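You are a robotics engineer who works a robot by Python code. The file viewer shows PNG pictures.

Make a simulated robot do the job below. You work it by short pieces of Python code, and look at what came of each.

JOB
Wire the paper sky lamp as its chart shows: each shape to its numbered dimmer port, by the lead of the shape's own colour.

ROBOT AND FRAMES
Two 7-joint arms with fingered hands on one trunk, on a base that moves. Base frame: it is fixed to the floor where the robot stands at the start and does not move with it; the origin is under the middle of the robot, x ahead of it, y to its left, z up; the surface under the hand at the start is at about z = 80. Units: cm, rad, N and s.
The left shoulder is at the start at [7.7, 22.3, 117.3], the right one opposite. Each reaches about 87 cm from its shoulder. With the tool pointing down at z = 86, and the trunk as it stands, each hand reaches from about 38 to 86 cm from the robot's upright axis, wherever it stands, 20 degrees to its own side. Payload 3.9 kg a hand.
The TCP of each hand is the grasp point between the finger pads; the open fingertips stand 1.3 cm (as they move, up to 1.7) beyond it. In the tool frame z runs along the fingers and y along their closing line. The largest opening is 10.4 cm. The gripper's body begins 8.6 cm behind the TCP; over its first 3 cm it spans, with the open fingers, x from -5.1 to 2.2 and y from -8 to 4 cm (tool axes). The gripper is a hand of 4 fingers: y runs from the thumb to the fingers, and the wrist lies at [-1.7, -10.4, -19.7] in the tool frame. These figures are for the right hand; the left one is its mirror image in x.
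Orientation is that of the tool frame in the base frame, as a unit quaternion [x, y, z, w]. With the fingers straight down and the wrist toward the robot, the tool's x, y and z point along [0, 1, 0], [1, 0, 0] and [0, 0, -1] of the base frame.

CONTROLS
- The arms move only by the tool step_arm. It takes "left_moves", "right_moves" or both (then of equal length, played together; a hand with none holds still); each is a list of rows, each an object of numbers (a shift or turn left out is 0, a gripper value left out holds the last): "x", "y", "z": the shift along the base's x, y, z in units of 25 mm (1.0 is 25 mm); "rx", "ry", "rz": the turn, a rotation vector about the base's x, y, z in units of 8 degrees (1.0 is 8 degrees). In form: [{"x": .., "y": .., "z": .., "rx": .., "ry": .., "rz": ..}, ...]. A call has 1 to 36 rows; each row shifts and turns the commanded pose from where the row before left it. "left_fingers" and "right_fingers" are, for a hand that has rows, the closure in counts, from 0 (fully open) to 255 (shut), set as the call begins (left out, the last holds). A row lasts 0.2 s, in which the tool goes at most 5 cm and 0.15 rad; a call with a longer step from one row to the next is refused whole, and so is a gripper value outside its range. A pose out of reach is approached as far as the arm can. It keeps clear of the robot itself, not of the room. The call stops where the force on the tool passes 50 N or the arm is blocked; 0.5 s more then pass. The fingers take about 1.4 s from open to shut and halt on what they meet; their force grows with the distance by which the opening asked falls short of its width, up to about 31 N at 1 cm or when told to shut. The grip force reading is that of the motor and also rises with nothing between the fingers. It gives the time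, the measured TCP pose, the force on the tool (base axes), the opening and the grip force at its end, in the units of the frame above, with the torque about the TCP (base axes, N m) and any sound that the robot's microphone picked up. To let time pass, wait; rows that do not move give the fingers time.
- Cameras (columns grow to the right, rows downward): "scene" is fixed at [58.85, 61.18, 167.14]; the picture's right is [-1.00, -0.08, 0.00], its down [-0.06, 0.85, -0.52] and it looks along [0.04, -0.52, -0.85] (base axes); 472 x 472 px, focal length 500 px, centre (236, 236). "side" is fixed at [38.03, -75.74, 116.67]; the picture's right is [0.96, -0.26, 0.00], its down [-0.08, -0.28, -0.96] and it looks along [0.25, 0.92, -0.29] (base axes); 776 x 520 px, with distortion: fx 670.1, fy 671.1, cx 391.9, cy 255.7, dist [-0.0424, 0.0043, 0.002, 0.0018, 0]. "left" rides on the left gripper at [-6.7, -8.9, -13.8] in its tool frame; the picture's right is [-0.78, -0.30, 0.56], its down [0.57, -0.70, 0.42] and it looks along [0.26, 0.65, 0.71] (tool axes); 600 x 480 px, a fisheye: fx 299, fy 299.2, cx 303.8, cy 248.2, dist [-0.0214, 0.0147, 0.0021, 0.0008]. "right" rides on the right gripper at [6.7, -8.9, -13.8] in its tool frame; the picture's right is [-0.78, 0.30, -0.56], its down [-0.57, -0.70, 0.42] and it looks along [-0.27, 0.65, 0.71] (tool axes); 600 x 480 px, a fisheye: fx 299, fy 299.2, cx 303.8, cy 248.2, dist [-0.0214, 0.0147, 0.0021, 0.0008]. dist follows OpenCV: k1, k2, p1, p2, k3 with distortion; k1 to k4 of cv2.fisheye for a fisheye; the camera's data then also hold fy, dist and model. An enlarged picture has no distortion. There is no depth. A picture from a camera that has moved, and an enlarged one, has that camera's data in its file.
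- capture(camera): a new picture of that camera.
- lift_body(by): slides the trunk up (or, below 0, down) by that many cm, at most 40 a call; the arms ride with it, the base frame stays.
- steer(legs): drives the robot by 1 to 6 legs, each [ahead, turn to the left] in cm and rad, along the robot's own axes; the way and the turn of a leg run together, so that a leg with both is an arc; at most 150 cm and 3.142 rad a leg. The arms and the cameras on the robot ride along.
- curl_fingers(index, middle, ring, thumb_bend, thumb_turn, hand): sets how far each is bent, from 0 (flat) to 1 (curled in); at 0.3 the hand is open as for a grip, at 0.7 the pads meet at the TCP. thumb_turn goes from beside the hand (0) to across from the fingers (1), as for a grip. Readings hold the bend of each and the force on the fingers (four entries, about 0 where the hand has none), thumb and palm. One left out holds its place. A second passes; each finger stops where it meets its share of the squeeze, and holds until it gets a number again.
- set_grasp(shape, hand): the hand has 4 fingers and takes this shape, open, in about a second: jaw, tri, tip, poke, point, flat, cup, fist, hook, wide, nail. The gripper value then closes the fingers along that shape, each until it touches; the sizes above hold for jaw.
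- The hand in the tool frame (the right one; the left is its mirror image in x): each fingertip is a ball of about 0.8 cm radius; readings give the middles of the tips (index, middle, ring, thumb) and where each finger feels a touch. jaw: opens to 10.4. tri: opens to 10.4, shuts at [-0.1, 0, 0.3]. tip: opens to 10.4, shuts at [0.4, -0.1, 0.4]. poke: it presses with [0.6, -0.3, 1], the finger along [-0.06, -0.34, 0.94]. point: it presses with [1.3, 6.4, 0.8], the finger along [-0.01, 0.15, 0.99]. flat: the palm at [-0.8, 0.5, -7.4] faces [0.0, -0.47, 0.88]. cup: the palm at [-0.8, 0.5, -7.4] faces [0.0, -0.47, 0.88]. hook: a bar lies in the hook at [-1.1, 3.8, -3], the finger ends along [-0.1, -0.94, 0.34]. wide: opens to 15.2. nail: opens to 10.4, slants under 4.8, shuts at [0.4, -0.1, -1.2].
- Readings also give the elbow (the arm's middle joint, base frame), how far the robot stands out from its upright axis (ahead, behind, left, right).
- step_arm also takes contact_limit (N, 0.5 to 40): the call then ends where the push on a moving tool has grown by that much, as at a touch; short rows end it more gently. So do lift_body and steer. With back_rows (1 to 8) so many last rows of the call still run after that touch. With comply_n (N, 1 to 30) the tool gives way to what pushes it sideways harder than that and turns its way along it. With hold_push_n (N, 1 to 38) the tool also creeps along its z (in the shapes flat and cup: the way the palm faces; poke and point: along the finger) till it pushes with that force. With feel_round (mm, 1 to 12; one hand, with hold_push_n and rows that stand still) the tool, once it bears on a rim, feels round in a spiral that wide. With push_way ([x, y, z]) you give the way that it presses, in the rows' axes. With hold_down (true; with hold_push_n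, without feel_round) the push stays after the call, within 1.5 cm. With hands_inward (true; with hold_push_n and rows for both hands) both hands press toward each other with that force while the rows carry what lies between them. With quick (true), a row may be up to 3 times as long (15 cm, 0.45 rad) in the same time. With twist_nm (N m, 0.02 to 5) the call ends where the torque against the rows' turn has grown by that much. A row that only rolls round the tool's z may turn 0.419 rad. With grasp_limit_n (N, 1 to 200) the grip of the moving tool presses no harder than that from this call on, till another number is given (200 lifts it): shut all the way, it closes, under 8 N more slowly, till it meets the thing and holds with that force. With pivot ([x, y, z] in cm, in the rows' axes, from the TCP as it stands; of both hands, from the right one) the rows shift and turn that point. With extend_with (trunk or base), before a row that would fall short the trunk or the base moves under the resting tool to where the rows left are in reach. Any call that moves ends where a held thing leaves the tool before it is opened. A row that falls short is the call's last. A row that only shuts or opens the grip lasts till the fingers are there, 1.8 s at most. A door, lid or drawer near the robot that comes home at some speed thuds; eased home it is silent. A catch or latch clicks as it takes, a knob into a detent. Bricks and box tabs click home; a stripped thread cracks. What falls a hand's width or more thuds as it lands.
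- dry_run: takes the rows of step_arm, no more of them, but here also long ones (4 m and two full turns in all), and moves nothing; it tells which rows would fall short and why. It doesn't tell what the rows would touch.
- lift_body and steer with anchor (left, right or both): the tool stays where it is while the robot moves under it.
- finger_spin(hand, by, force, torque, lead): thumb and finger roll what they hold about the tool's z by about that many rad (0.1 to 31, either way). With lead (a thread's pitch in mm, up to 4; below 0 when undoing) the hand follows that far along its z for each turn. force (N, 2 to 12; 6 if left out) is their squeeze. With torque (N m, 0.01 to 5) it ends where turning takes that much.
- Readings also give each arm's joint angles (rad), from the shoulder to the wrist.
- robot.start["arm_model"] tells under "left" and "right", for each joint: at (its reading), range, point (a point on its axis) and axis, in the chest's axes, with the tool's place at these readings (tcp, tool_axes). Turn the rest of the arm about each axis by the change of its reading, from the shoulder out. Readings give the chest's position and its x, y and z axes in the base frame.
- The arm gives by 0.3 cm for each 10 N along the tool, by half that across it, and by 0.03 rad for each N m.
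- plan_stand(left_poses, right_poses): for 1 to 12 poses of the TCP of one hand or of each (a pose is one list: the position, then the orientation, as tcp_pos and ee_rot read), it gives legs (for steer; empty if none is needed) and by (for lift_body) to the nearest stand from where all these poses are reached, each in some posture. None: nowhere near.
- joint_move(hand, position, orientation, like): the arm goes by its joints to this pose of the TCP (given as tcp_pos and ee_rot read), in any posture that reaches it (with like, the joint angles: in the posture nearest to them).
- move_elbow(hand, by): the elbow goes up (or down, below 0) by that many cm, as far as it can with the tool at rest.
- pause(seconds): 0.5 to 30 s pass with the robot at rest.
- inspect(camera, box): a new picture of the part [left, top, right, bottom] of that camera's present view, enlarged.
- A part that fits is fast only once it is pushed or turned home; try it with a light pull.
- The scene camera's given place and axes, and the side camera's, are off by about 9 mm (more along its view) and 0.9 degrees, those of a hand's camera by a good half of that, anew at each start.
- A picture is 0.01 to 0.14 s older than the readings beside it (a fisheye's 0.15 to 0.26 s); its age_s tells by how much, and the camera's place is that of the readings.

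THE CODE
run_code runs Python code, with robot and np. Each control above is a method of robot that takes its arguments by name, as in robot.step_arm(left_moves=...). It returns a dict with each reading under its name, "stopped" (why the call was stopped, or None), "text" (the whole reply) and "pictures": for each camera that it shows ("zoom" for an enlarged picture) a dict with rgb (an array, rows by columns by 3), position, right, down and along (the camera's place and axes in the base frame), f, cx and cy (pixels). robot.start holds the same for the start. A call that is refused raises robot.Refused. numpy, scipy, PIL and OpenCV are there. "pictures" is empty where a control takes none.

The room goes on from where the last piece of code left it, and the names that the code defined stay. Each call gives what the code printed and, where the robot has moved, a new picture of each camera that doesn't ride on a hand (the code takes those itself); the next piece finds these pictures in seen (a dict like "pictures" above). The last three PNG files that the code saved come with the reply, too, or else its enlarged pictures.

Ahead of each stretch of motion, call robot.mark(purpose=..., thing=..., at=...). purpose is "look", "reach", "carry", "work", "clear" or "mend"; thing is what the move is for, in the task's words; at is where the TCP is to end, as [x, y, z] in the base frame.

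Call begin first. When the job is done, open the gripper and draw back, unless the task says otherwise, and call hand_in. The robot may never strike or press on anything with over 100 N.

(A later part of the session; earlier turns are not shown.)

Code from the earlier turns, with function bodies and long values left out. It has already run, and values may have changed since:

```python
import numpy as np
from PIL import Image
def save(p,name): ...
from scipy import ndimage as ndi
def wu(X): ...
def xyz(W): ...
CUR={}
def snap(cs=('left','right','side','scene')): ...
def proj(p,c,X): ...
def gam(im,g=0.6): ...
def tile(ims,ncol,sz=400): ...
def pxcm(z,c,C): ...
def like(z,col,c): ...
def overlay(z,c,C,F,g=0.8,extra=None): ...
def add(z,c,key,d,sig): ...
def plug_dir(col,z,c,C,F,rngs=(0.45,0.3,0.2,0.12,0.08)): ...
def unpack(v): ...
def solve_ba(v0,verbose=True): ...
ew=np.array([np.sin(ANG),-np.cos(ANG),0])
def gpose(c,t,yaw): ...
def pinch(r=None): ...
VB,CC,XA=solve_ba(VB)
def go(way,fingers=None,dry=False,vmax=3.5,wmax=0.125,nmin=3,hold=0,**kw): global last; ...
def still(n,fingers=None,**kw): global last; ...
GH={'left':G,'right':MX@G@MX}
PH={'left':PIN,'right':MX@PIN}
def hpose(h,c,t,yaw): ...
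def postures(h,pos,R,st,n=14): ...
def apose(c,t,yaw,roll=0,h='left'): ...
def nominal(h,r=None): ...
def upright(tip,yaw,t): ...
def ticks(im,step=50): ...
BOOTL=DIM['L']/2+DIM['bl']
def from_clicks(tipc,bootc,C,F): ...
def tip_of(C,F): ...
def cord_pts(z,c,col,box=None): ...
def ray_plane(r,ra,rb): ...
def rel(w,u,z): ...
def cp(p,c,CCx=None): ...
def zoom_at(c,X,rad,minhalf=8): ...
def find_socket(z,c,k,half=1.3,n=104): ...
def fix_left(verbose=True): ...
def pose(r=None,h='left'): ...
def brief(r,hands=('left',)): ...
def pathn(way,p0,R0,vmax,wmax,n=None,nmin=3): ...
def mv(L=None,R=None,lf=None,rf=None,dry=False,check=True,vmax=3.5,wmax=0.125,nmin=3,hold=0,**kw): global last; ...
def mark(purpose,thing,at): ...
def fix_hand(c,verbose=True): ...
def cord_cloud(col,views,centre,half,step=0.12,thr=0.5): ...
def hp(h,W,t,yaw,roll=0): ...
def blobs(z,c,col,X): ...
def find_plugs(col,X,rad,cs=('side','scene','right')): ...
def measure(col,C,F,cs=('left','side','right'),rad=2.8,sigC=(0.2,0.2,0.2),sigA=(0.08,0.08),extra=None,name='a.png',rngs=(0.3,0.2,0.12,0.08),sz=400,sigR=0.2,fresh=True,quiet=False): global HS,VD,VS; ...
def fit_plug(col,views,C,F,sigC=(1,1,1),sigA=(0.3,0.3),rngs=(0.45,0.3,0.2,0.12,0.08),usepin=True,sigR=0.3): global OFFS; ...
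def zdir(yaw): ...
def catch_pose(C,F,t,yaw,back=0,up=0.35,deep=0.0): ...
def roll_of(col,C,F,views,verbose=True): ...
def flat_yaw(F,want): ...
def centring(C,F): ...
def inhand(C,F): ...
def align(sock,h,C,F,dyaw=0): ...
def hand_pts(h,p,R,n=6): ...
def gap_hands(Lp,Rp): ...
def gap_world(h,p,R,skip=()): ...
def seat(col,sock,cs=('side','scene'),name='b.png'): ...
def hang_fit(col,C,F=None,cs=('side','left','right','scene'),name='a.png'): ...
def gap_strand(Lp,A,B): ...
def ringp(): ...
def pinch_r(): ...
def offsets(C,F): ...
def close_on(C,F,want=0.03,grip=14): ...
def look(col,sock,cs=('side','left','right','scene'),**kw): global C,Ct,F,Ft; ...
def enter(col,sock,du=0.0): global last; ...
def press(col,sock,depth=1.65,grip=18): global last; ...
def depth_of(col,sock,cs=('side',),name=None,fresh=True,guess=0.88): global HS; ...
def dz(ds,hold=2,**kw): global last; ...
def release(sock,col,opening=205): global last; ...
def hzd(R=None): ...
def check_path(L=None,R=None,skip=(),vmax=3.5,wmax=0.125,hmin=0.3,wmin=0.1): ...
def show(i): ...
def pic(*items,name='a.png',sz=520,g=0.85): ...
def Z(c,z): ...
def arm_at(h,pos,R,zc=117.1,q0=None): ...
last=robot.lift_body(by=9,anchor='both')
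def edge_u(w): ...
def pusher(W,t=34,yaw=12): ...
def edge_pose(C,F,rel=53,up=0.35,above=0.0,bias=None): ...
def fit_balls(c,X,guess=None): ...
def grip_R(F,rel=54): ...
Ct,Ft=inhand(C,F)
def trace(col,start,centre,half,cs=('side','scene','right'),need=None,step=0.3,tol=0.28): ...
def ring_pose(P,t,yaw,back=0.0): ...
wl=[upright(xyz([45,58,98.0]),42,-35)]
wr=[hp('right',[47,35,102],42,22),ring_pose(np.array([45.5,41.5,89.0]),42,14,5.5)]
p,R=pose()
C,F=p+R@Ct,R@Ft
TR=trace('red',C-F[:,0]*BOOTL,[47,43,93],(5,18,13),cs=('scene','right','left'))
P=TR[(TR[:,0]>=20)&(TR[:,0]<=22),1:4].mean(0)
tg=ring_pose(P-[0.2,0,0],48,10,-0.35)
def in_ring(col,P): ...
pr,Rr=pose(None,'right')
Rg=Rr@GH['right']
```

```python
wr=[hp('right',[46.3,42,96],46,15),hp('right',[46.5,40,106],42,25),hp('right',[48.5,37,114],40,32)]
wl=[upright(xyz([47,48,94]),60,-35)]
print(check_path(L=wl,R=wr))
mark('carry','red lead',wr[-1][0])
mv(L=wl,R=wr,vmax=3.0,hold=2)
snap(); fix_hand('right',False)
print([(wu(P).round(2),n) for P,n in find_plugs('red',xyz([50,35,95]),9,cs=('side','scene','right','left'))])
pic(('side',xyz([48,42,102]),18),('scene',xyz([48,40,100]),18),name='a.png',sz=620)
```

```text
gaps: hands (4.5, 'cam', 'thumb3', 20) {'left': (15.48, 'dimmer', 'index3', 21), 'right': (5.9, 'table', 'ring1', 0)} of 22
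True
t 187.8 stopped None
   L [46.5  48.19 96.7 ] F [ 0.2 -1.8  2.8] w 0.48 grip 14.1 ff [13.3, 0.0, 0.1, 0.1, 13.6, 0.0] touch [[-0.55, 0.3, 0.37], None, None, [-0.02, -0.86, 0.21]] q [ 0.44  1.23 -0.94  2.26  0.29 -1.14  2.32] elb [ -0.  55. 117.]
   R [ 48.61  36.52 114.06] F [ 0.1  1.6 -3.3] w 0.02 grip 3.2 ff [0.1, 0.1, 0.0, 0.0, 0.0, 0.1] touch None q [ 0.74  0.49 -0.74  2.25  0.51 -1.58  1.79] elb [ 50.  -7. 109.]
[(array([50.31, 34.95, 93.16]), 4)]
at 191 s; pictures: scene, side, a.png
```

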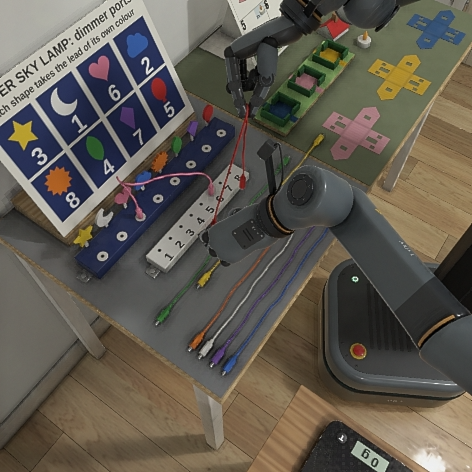

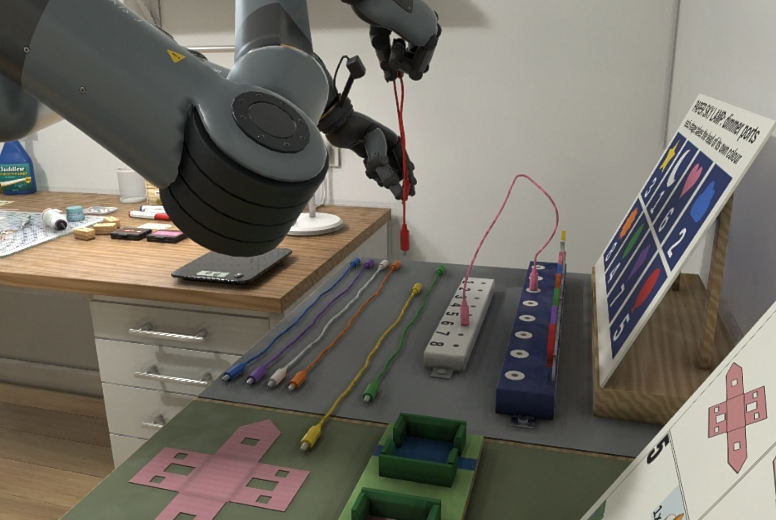

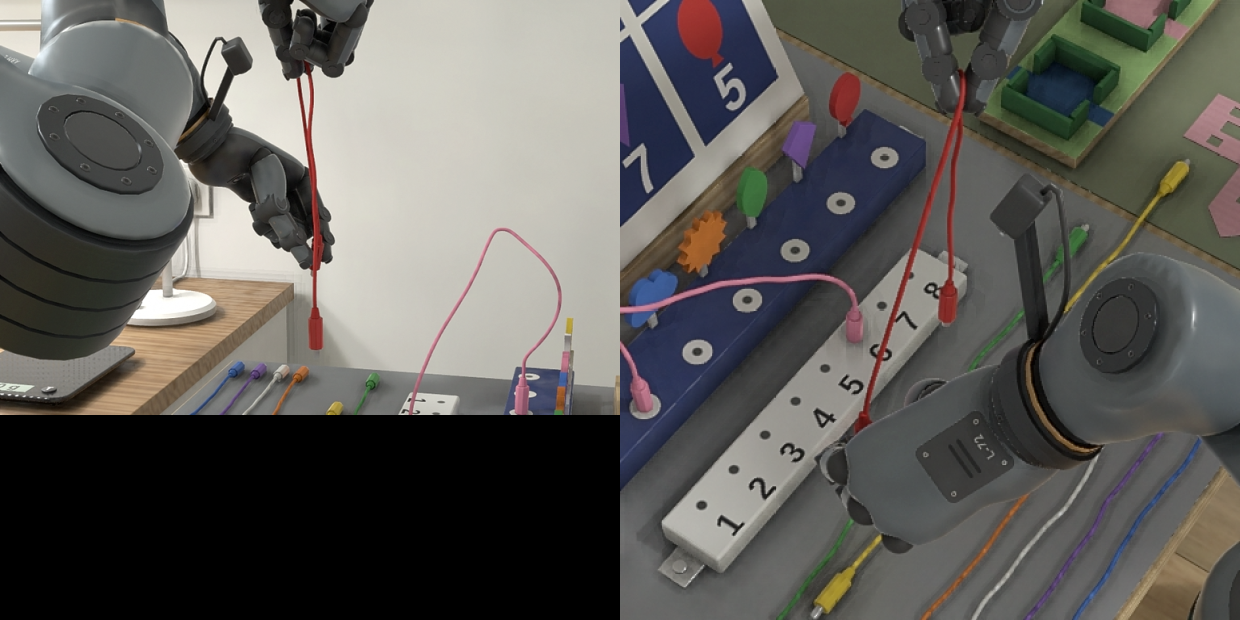

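```python
p,R=pose(); C,F=measure('red',p+R@Ct,R@Ft,cs=('side','left','right','scene'),sigC=(.3,.3,.3),sigA=(0.3,0.3),sigR=0.03,rngs=(0.5,0.4,0.3,0.2,0.12,0.08),name='b.png'); centring(C,F)
pic(('right',pinch_r(),3),('scene',pinch_r(),3),('side',pinch_r(),3),sz=500,g=0.6); print(last['right_fingertips'],last['right_wrist_torque'],last['left_wrist_torque'])
```

```text
plug [46.999 47.885 96.787] axis [-0.203  0.274 -0.94 ] [('side', 78, 0.006, 0.03), ('left', 51, 0.007, 0.03), ('right', 37, 0.01, 0.01), ('scene', 26, 0.007, 0.02)]
   plug from pinch: outward -0.10, toward index -0.10, down -0.15; skew 8.5 tilt 36.4 | bias [ 0.12 -0.01  0.02]
[[0.74, 0.3, 0.44], [-1.11, -0.25, -5.25], [-2.99, -0.6, -6.05], [-0.07, -0.64, 0.26]] [-0.02, 0.0, -0.04] [-0.03, 0.0, 0.01]
at 201 s; pictures: b.png, a.png
```

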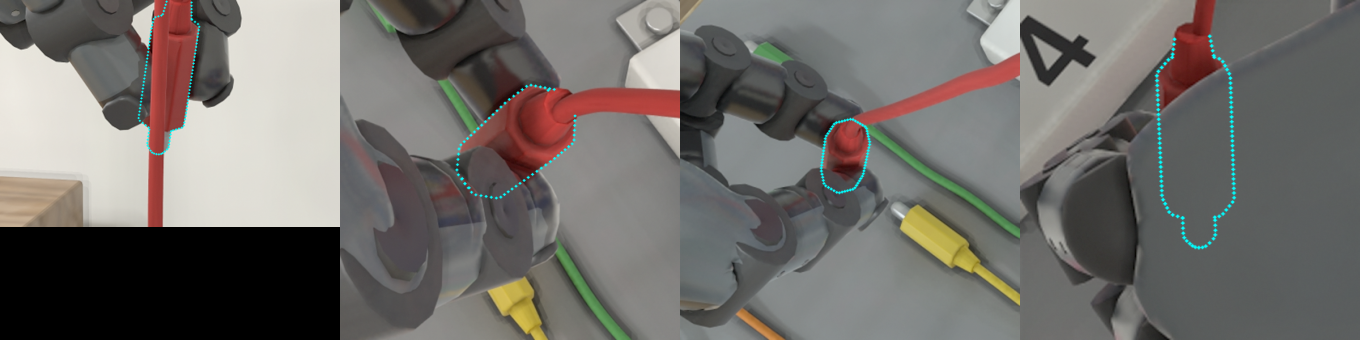

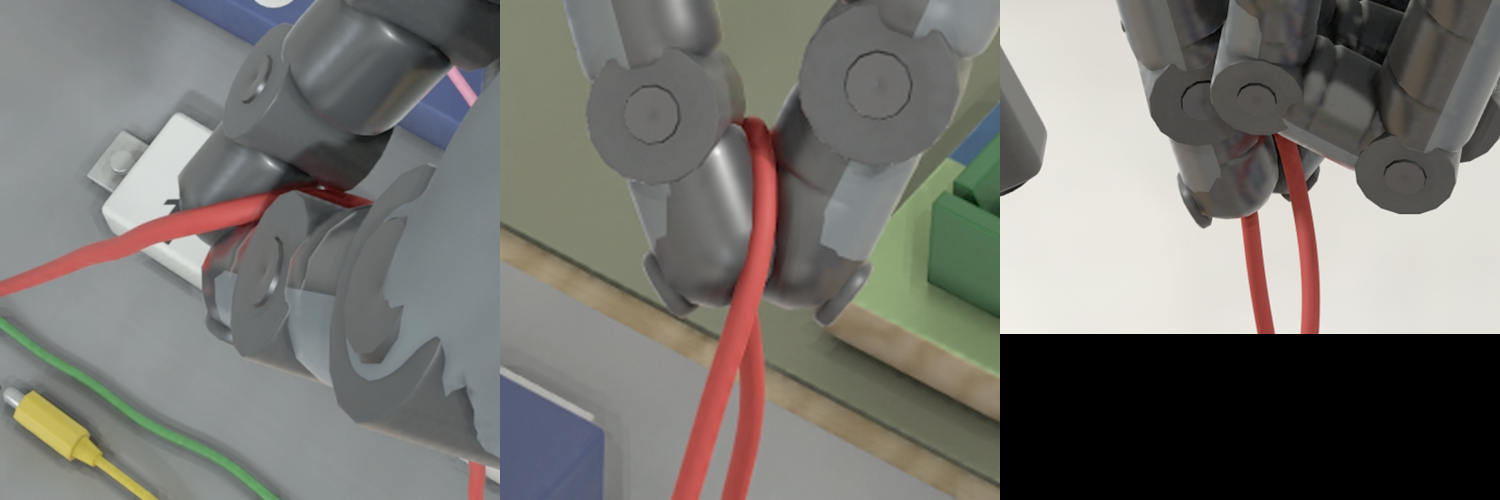

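```python
p,R=pose()
wl=[(p+[0,0,7.5],R)]; wr=[hp('right',[49,32,109],36,28),hp('right',[49,30,104.8],30,22)]
ok=check_path(L=wl,R=wr); print(ok)
mark('mend','red lead, cord',hp('right',[50,23,105],30,22)[0])
mv(L=wl,R=wr,rf=249,vmax=2.5,hold=2); print(last['right_fingertips'])
mv(R=[hp('right',[50,22.5,105],30,22)],vmax=1.0,hold=2,contact_limit=2.5); brief(last); print(last['right_fingertips'])
snap(); fix_hand('right',False)
print([(wu(P).round(2),n) for P,n in find_plugs('red',xyz([51,24,87]),7,cs=('side','scene','right'))])
pic(('side',xyz([49,32,97]),18),('scene',xyz([48,34,98]),20),name='a.png',sz=620)
```

```text
gaps: hands (4.7, 'cam', 'thumb3', 0) {'left': (15.68, 'dimmer', 'index3', 0), 'right': (20.42, 'D6', 'index3', 11)} of 12
True
t 202.9 stopped None
   L [ 46.49  48.16 104.18] F [-0.1 -0.2 -0. ] w 0.48 grip 6.6 ff [6.2, 0.0, 0.0, 0.0, 6.4, 0.0] touch [[-0.62, 0.36, 0.45], None, None, [-0.25, -0.68, 0.35]] q [ 0.54  1.34 -0.83  2.38  0.52 -1.23  2.28] elb [ -0.  56. 121.]
   R [ 49.12  29.57 105.2 ] F [0.  0.  0.1] w 0.53 grip 3.5 ff [0.0, 0.0, 0.0, 0.0, 0.0, 0.0] touch None q [ 0.56  0.62 -0.91  2.37  0.24 -1.67  1.89] elb [ 48. -13. 107.]
[[0.68, 0.76, 0.29], [-1.11, -0.25, -5.25], [-3.0, -0.77, -5.99], [0.04, -0.83, 0.16]]
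t 205.4 stopped stopped in row 6 (right hand): the force on the tool changed by as much as was asked; the commanded pose now lies on the row's line, as far along as the tool got
   R [ 49.63  26.35 105.  ] F [-0.1  1.8 -0.5] w 0.51 grip 3.6 ff [0.0, 0.1, 0.1, 0.0, 0.1, 0.1] touch None q [ 0.48  0.72 -0.86  2.46  0.26 -1.65  1.87] elb [ 47. -17. 107.]
   off right [-0.481  4.289 -0.239]
t 205.4 stopped stopped in row 6 (right hand): the force on the tool changed by as much as was asked; the commanded pose now lies on the row's line, as far along as the tool got
   L [ 46.6   48.15 104.18] F [ 0.3 -1.8  0.4] w 0.55 grip 10.8 ff [9.5, 0.1, 0.0, 0.1, 10.3, 0.0] touch [[-0.42, 0.44, 0.34], None, None, [-0.19, -0.71, 0.32]] q [ 0.54  1.33 -0.83  2.38  0.51 -1.23  2.28] elb [ -0.  56. 121.]
[[0.68, 0.66, 0.35], [-1.11, -0.25, -5.25], [-2.99, -0.59, -6.02], [0.13, -0.79, 0.21]]
[(array([49.87, 26.26, 82.38]), 2)]
at 208 s; pictures: scene, side, a.png
```

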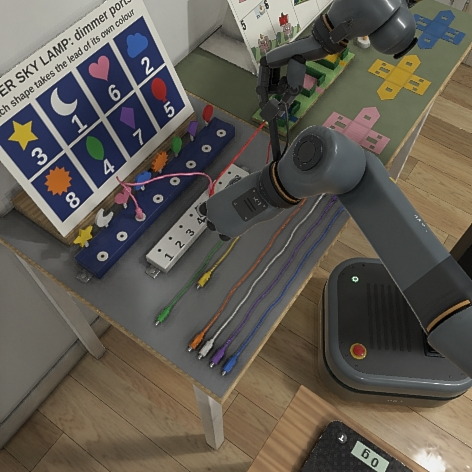

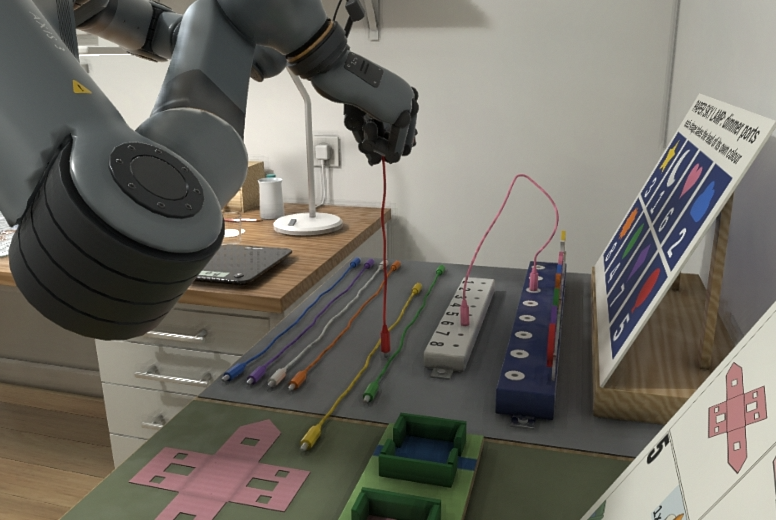

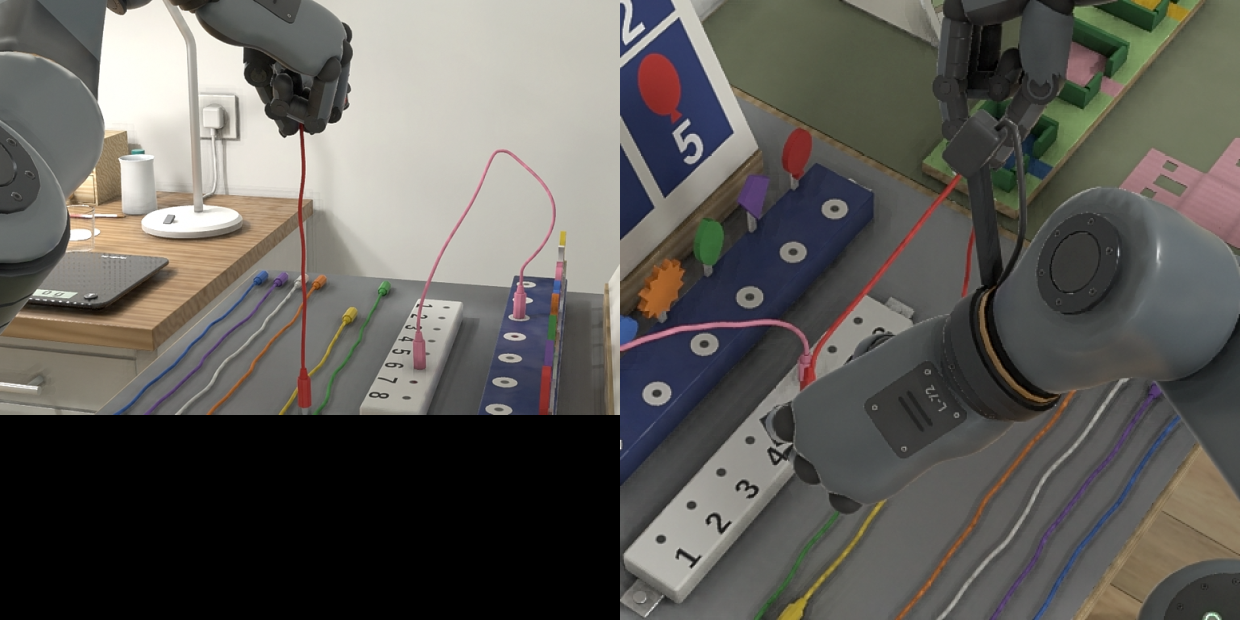

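```python
in_ring('red',wu(pinch_r()))
pic(('right',pinch_r(),2.2),('left',pinch_r(),2.5),('side',pinch_r(),2.5),sz=500,g=0.6,name='b.png')
last=robot.pause(seconds=0.5); brief(last,('left','right')); print(last['right_fingertips'])
```

```text
x -4: views 1.0  y 0.16 z 0.34 (+-1.9)
   x -3: views 1.0  y 0.34 z 0.55 (+-1.8)
   x -2: views 2.0  y 1.79 z 2.69 (+-0.3)
   x -1: views 2.0  y 1.56 z 2.34 (+-0.4)
   x 0: views 2.0  y 1.18 z 1.60 (+-1.1)
   x 1: views 2.0  y 1.53 z 2.02 (+-0.6)
   x 2: views 2.0  y 1.56 z 1.93 (+-0.7)
   x 3: views 2.0  y 1.51 z 1.75 (+-0.7)
   x 4: views 2.0  y 1.53 z 1.62 (+-0.8)
t 216.7 stopped None
   L [ 46.59  48.14 104.18] F [ 0.  -1.6 -0.2] w 0.5 grip 6.4 ff [5.7, 0.1, 0.0, 0.0, 6.8, 0.1] touch [[-0.52, 0.41, 0.38], None, None, [-0.23, -0.76, 0.26]] q [ 0.54  1.33 -0.83  2.38  0.52 -1.23  2.28] elb [ -0.  56. 121.]
   R [ 49.62  26.33 105.01] F [0.4 1.7 0.4] w 0.51 grip 3.3 ff [0.0, 0.0, 0.0, 0.1, 0.1, 0.1] touch None q [ 0.48  0.71 -0.86  2.46  0.26 -1.65  1.87] elb [ 47. -17. 107.]
[[0.68, 0.66, 0.35], [-1.11, -0.25, -5.25], [-2.99, -0.59, -6.02], [0.13, -0.79, 0.21]]
at 217 s; pictures: scene, side, a.png, b.png
```

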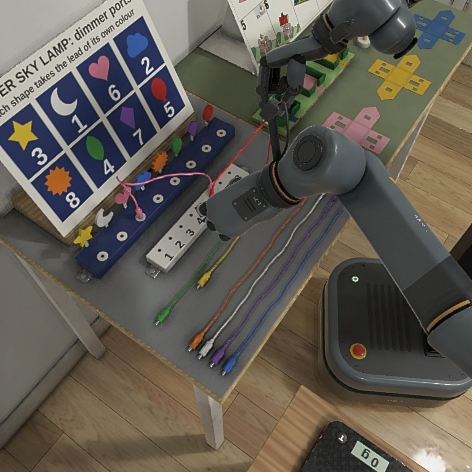

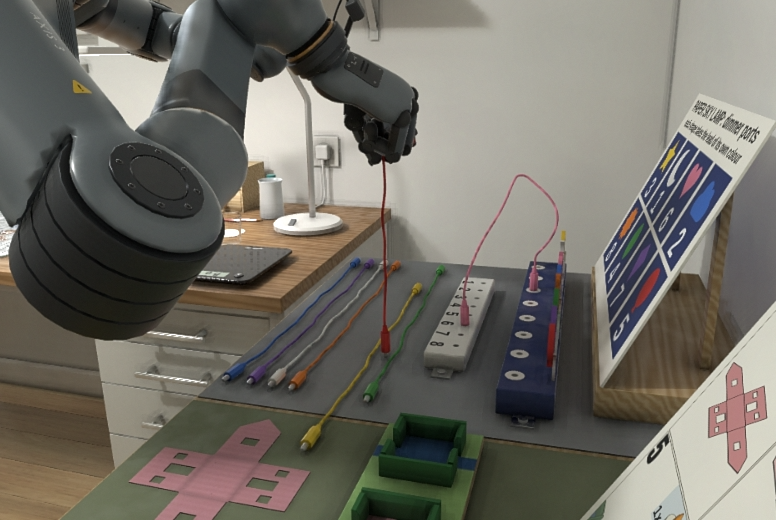

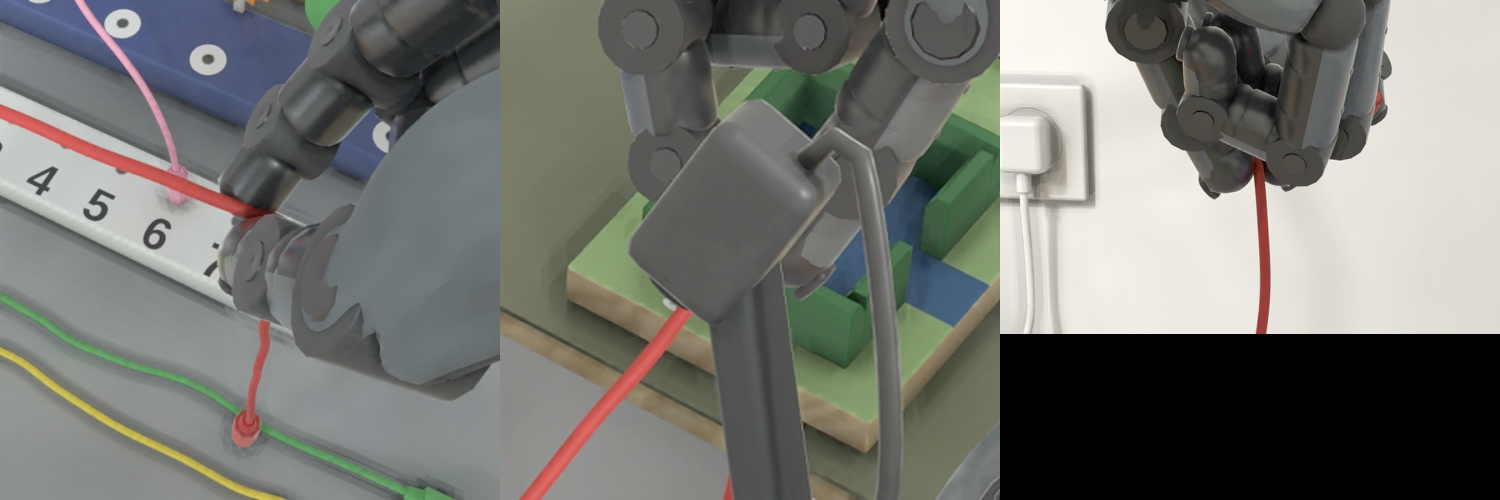

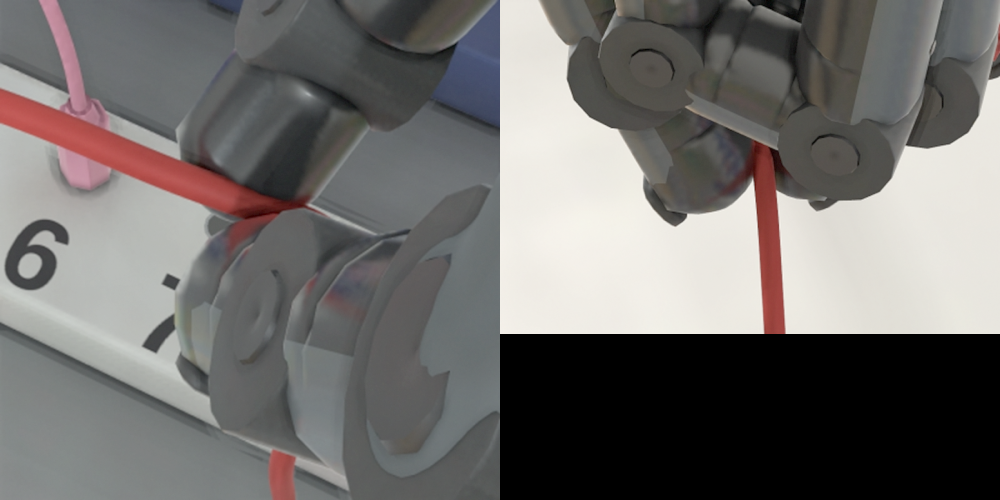

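```python
p,R=pose(); Ct,Ft=inhand(C,F) if False else (R.T@(xyz([46.999,47.885,96.787])-xyz([46.5,48.19,96.7])),R.T@F)
C,F=measure('red',p+R@Ct,R@Ft,cs=('left','right','scene'),sigC=(.3,.3,.3),sigA=(0.3,0.3),sigR=0.03,rngs=(0.5,0.4,0.3,0.2,0.12,0.08),name='b.png'); centring(C,F); Ct,Ft=inhand(C,F)
print('strand now',np.linalg.norm(C-F[:,0]*BOOTL-pinch_r()))
def strand_max(L,R,vmax=3.5,wmax=0.125,anchor=None):
    W={h:w for h,w in (('left',L),('right',R)) if w is not None}
    n=max(pathn(w,*pose(None,h),vmax,wmax,None,3) for h,w in W.items())
    S={h:(pathn(W[h],*pose(None,h),vmax,wmax,n) if h in W else [pose(None,h)]*n) for h in ('left','right')}
    d=[np.linalg.norm((a[0]+a[1]@(Ct-Ft[:,0]*BOOTL) if anchor is None else XA[anchor]+[0,0,3.4])-b[0]-b[1]@PH['right']) for a,b in zip(S['left'],S['right'])]
    print('   strand',np.round(d,1)); return max(d)
wl=[hp('left',[47,42,98.5],-36,63)+(4,),hp('left',[51,32,94.5],-38,68)+(4,),hp('left',[58.6,23.8,93.6],-40,70)+(4,)]
wr=[hp('right',[50,28,110],36,16)+(4,),hp('right',[54,24.5,113],44,4)+(4,),hp('right',[59,21.6,113],50,-8)+(4,)]
print(check_path(L=wl,R=wr),strand_max(wl,wr),mv(L=wl,R=wr,dry=True))
```

```text
plug [ 47.197  47.818 104.469] axis [-0.349  0.347 -0.871] [('left', 18, 0.013, 0.05), ('right', 3, 0.057, 0.01), ('scene', 26, 0.01, 0.03)]
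   plug from pinch: outward -0.17, toward index -0.00, down -0.42; skew 7.9 tilt 26.5 | bias [ 0.09 -0.07 -0.07]
strand now 20.372668777237596
   gaps: hands (1.5, 'cam', 'ring2', 27) {'left': (9.4, 'D6', 'index3', 21), 'right': (21.09, 'D6', 'index3', 0)} of 28
   strand [19.8 18.6 17.3 16.5 16.2 16.1 16.4 16.9 17.4 17.4 17.2 17.1 17.1 17.2]
14 rows; every row is in reach

True 19.809668604508726 True
at 221 s; pictures: scene, side, b.png
```

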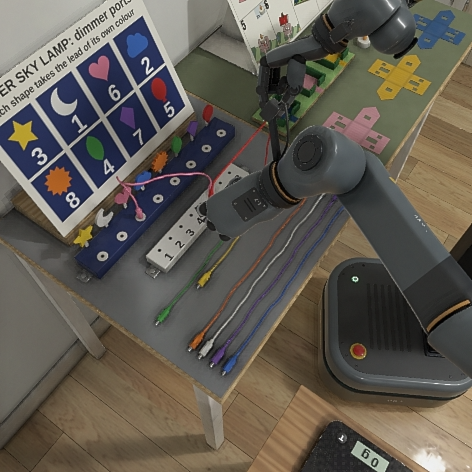

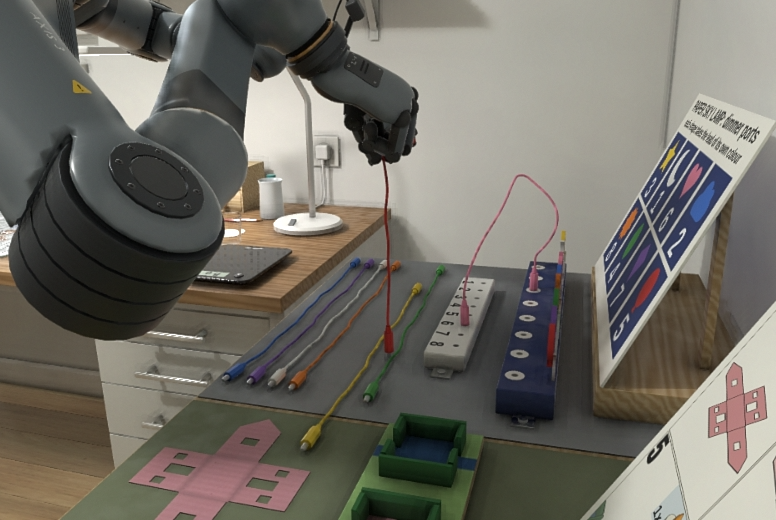

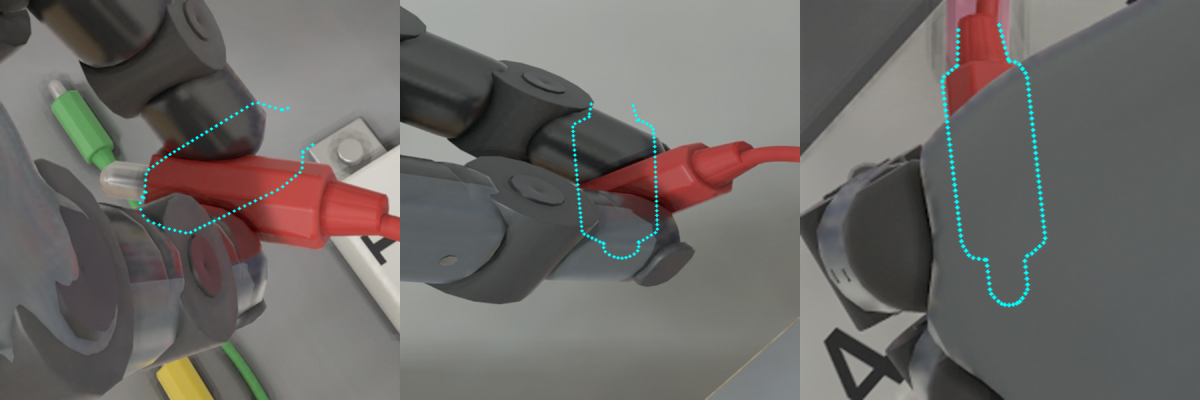

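```python
wl=[hp('left',[47,42,98.5],-36,63)+(4,),hp('left',[51,32,94],-36,68)+(4,),hp('left',[58.4,24,92.6],-35,70)+(4,)]
wr=[hp('right',[50,28,110],36,16)+(4,),hp('right',[54,24.5,113],43,4)+(4,),hp('right',[59,21.6,113],47,-6)+(4,)]
print(check_path(L=wl,R=wr),strand_max(wl,wr))
mark('carry','red lead',wl[-1][0])
mv(L=wl,R=wr,hold=2)
snap(); fix_hand('right',False); fix_hand('left',False)
print([(wu(P).round(2),n) for P,n in find_plugs('red',xyz([59,20,90]),6,cs=('side','scene','right','left'))])
pic(('side',xyz([58,21,101]),15),('left',xyz([59,21,92]),6),name='a.png',sz=620)
```

```text
gaps: hands (1.6, 'cam', 'ring2', 26) {'left': (8.78, 'D6', 'index3', 22), 'right': (21.09, 'D6', 'index3', 0)} of 28
   strand [19.8 18.6 17.3 16.5 16.2 16.2 16.6 17.2 17.9 18.  18.  18.1 18.2 18.3]
True 19.809668604508726
t 223.9 stopped stopped in row 13 (left hand): the held thing left the tool; the commanded pose is now the measured one
   L [54.66 27.65 93.47] F [-1.3  0.7  0.7] w 0.0 grip 4.7 ff [0.0, 0.1, 0.0, 0.0, 0.1, 0.1] touch None q [ 0.68  0.46 -1.28  1.94  0.01 -1.7   2.61] elb [ 17.  45. 106.]
   R [ 56.65  22.41 113.14] F [-0.1  0.8  0.6] w 0.5 grip 3.5 ff [0.0, 0.0, 0.1, 0.0, 0.0, 0.0] touch None q [ 0.36  0.55 -0.55  2.5   0.13 -1.79  1.99] elb [ 44. -15. 104.]
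   off left [-3.178  3.459  0.677]
   off right [-2.208  1.284  0.058]
[(array([57.52, 24.25, 92.95]), 4), (array([56.53, 21.19, 90.87]), 3), (array([56.21, 21.13, 92.4 ]), 2)]
at 226 s; pictures: scene, side, a.png
```

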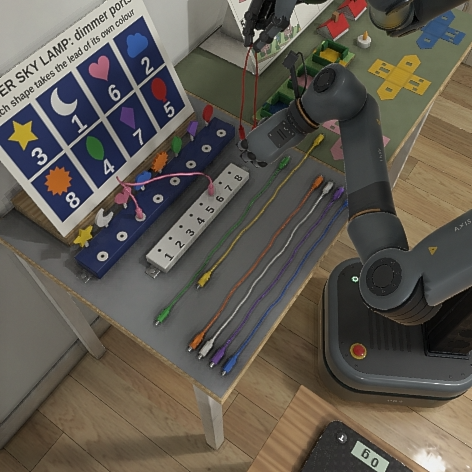

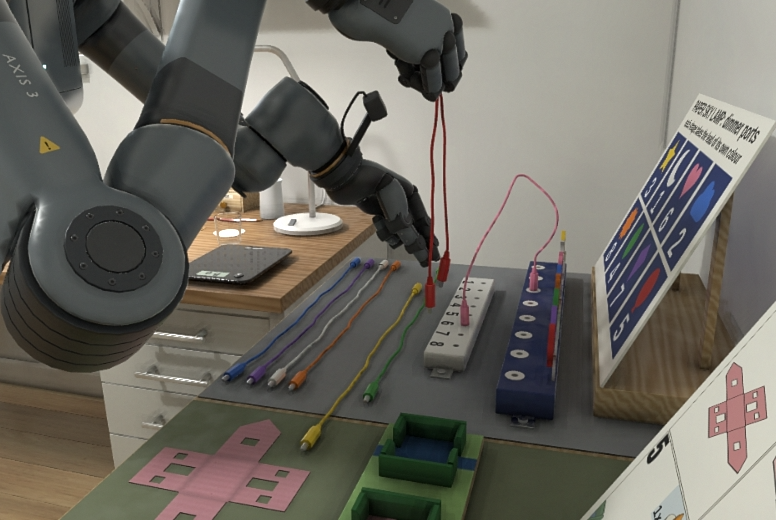

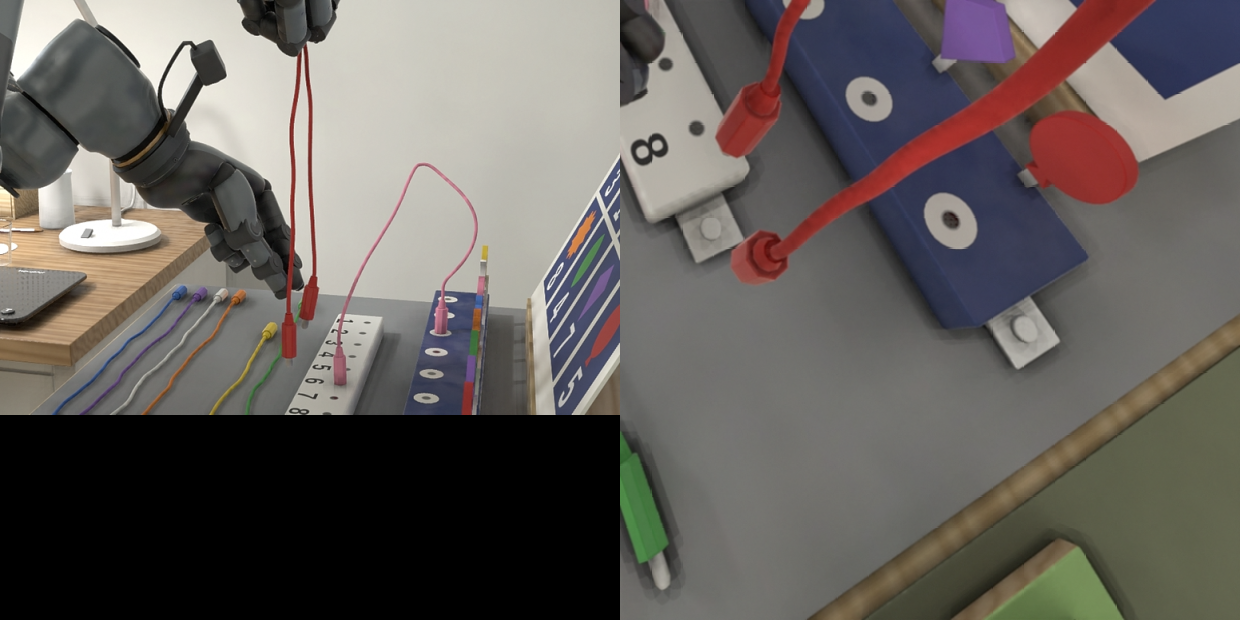

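```python
C,F=hang_fit('red',xyz([56.53,21.19,90.7]),cs=('side','left','right','scene'))
yaw=flat_yaw(F,72); print(yaw)
pre=catch_pose(C,F,-34,yaw,back=2.6,up=0.45); fin=catch_pose(C,F,-34,yaw,up=0.45)
print(check_path(L=[pre,fin]),mv(L=[pre,fin],dry=True))
```

```text
plug [56.525 21.181 90.731] axis [ 0.011  0.034 -0.999] [('side', 103, 0.005, 0.04), ('left', 55, 0.006, 0.03), ('right', 54, 0.009, 0.02), ('scene', 22, 0.007, 0.02)]
roll [('side', 44.7, 0.85, 0.125), ('left', 44.1, 0.74, 0.027), ('right', 0.7, 0.92, 0.002), ('scene', 22.5, 0.0, 0.0)] -> turn -0.3
57.47249797186532
   gaps: hands (2.7, 'cam', 'thumb3', 0) {'left': (8.49, 'dimmer', 'index3', 6)} of 10
5 rows; every row is in reach

True True
at 226 s; pictures: scene, side, a.png
```

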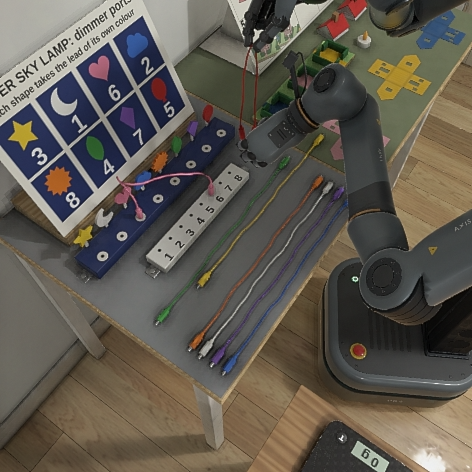

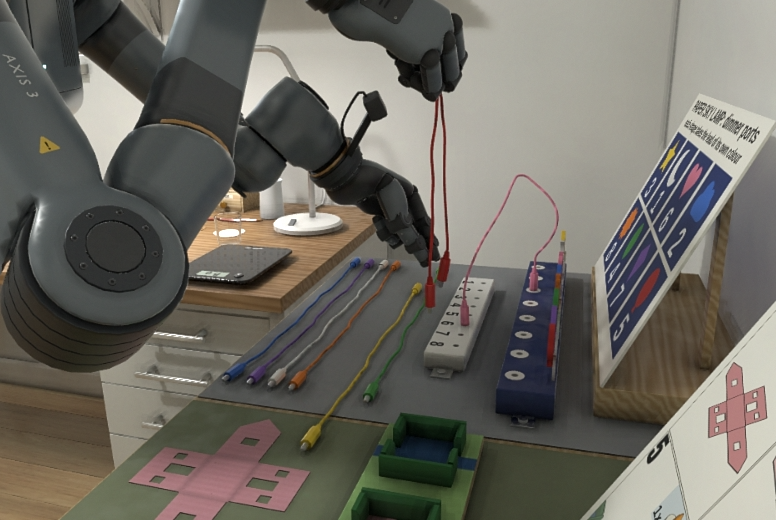

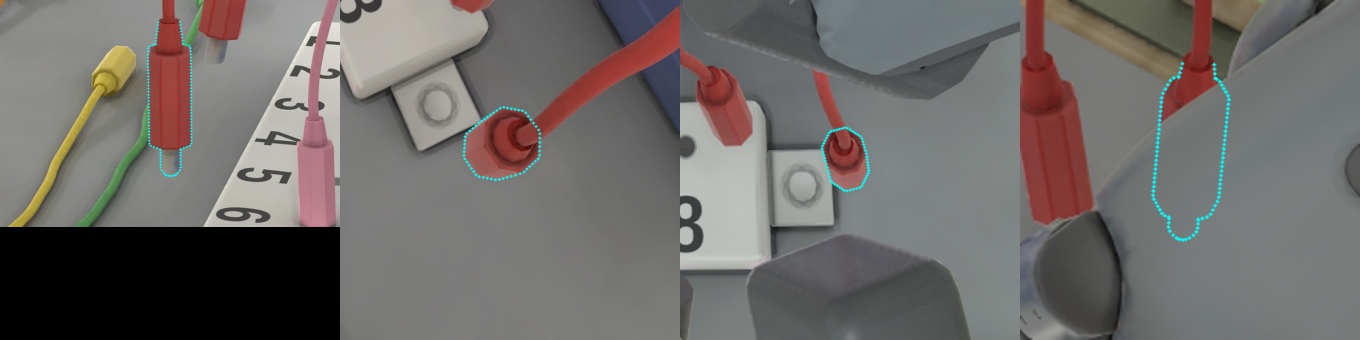

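```python
mark('reach','red lead, lower hanging plug',fin[0])
mv(L=[pre+(4,),fin+(3,)],lf=200,hold=2)
C,F=measure('red',C,F,cs=('side','left','right'),sigC=(.25,.25,.25),sigA=(.08,.08),sigR=0.03); F=roll_of('red',C,F,VS); print(flat_yaw(F,60)); centring(C,F)
```

```text
t 228.3 stopped None
   L [56.09 21.3  91.17] F [ 0.2 -0.1  0. ] w 2.13 grip 0.0 ff [0.0, 0.0, 0.0, 0.0, 0.0, 0.1] touch None q [ 0.73  0.36 -1.39  1.84 -0.02 -1.6   2.53] elb [ 19.  43. 106.]
   off left [ 0.081 -0.157 -0.217]
plug [56.765 21.02  90.715] axis [ 0.017  0.03  -0.999] [('side', 104, 0.005, 0.04), ('left', 62, 0.008, 0.05), ('right', 51, 0.013, 0.03)]
roll [('side', 0.2, 0.9, 0.211), ('left', 0.7, 0.9, 0.262), ('right', 22.5, 0.0, 0.0)] -> turn 0.4
56.80775704481057
   plug from pinch: outward 0.08, toward index 0.15, down 0.39; skew -0.2 tilt 56.8 | bias [ 0.06 -0.14  0.03]
at 229 s; pictures: scene, side, a.png
```

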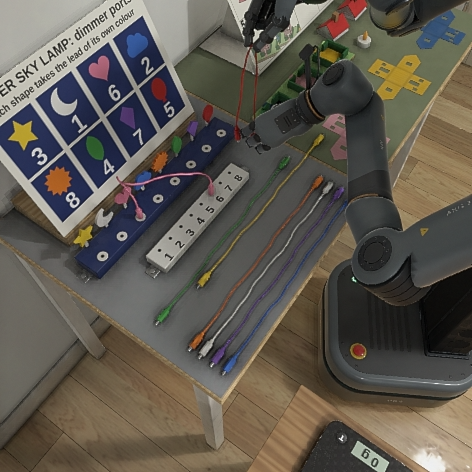

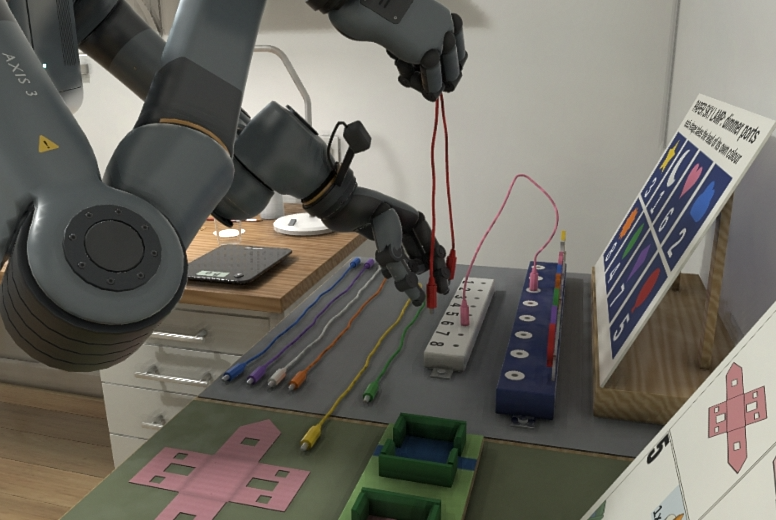

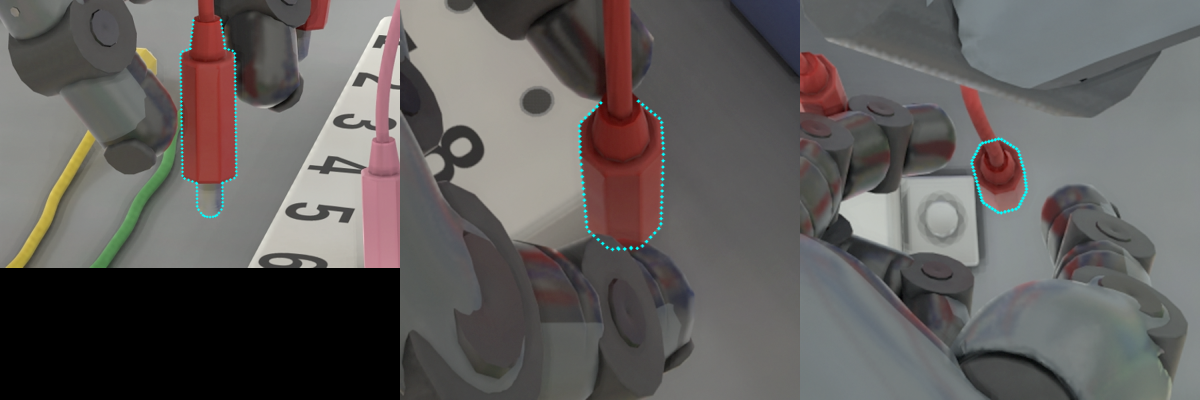

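```python
close_on(C,F)
C,F=measure('red',C,F,cs=('side','left','right'),sigC=(.2,.2,.2),sigA=(.08,.08),sigR=0.03,name=None); centring(C,F); Ct,Ft=inhand(C,F)
a=align('L8',0.45,C,F,dyaw=6)
wl=[(a[0]+[0,0,2.0]-1.0*ew,a[1],4),a+(2,)]
wr=[hp('right',[65,20.6,108.6],47,-8)+(4,),hp('right',[66.0,20.4,106.0],47,-8)+(2,)]
print(check_path(L=wl,R=wr),strand_max(wl,wr))
mark('carry','red plug to the balloon socket',a[0])
mv(L=wl,R=wr,hold=2)
look('red','L8',cs=('side','left','right'))
```

```text
t 230.3 stopped None
   L [56.2  21.54 91.15] F [ 0.  -0.2  0.4] w 0.4 grip 14.1 ff [13.3, 0.1, 0.0, 0.0, 13.5, 0.0] touch [[-0.47, 0.27, 0.4], None, None, [0.02, -0.73, 0.34]] q [ 0.73  0.36 -1.39  1.84 -0.01 -1.6   2.53] elb [ 19.  43. 106.]
plug [56.72  20.982 90.689] axis [ 0.088  0.094 -0.992] [('side', 85, 0.007, 0.03), ('left', 35, 0.01, 0.05), ('right', 40, 0.015, 0.03)]
   plug from pinch: outward -0.04, toward index -0.11, down 0.37; skew 5.1 tilt 57.8 | bias [ 0.13 -0.26  0.03]
   gaps: hands (0.1, 'cam', 'ring2', 15) {'left': (2.0, 'shapes', 'index3', 15), 'right': (14.66, 'chart', 'index1', 15)} of 16
   strand [20.4 20.1 19.7 19.4 19.  18.7 18.4 18.4]
False 20.433782959330934
t 233.1 stopped None
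   L [65.79 19.86 86.24] F [0.3 0.1 0.2] w 0.38 grip 13.8 ff [13.0, 0.0, 0.0, 0.0, 13.1, 0.1] touch [[-0.46, 0.25, 0.39], None, None, [-0.01, -0.64, 0.39]] q [ 0.85  0.06 -1.31  1.27  0.17 -1.4   2.53] elb [ 25.  35. 107.]
   R [ 65.78  19.68 106.09] F [0.1 0.5 0. ] w 0.5 grip 2.7 ff [0.1, 0.1, 0.0, 0.0, 0.1, 0.0] touch None q [ 0.2   0.61 -0.44  2.28  0.09 -1.45  1.97] elb [ 41. -19. 103.]
   off right [-0.06  -0.251  0.008]
plug [66.329 19.394 85.67 ] axis [ 0.006  0.048 -0.999] [('side', 88, 0.01, 0.05), ('left', 37, 0.009, 0.06), ('right', 33, 0.013, 0.16)]
   plug from pinch: outward -0.02, toward index -0.06, down 0.41; skew 7.8 tilt 56.5 | bias [ 0.13 -0.18 -0.03]
   tip - socket [-0.03  0.1   0.44] off square to the pads 6.1
at 234 s; pictures: scene, side, a.png
```

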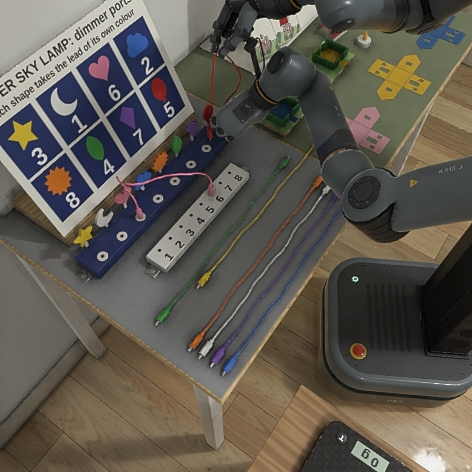

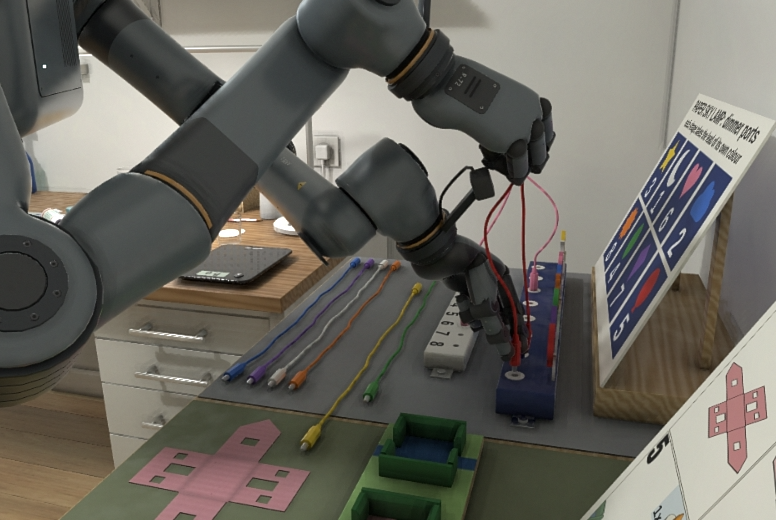

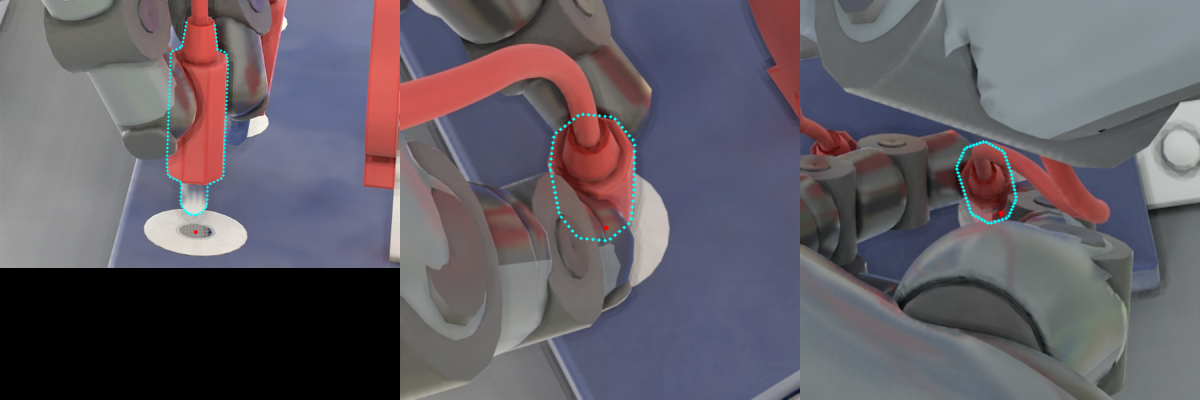

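```python
enter('red','L8')
f=last.get('left_mean force',last['left_wrist_force'])[2]
look('red','L8',cs=('side','left'),sigA=(.03,.03)); print('depth',-(tip_of(C,F)-XA['L8'])[2],f)
```

```text
t 235.3 stopped None
   L [65.84 20.06 85.64] F [0.  0.2 2.6] w 0.38 grip 14.3 ff [13.9, 0.0, 0.1, 0.0, 13.3, 0.0] touch [[-0.48, 0.3, 0.42], None, None, [0.05, -0.7, 0.38]] q [ 0.83  0.07 -1.29  1.28  0.18 -1.36  2.53] elb [ 25.  36. 107.]
plug [66.315 19.396 85.087] axis [ 0.016  0.005 -1.   ] [('side', 91, 0.009, 0.0), ('left', 36, 0.007, 0.01)]
   plug from pinch: outward -0.08, toward index -0.08, down 0.40; skew 8.6 tilt 56.6 | bias [ 0.12 -0.37 -0.04]
   tip - socket [-0.02  0.01 -0.14] off square to the pads 6.9
depth 0.1439405274209804 2.58
at 235 s; pictures: scene, side, a.png
```

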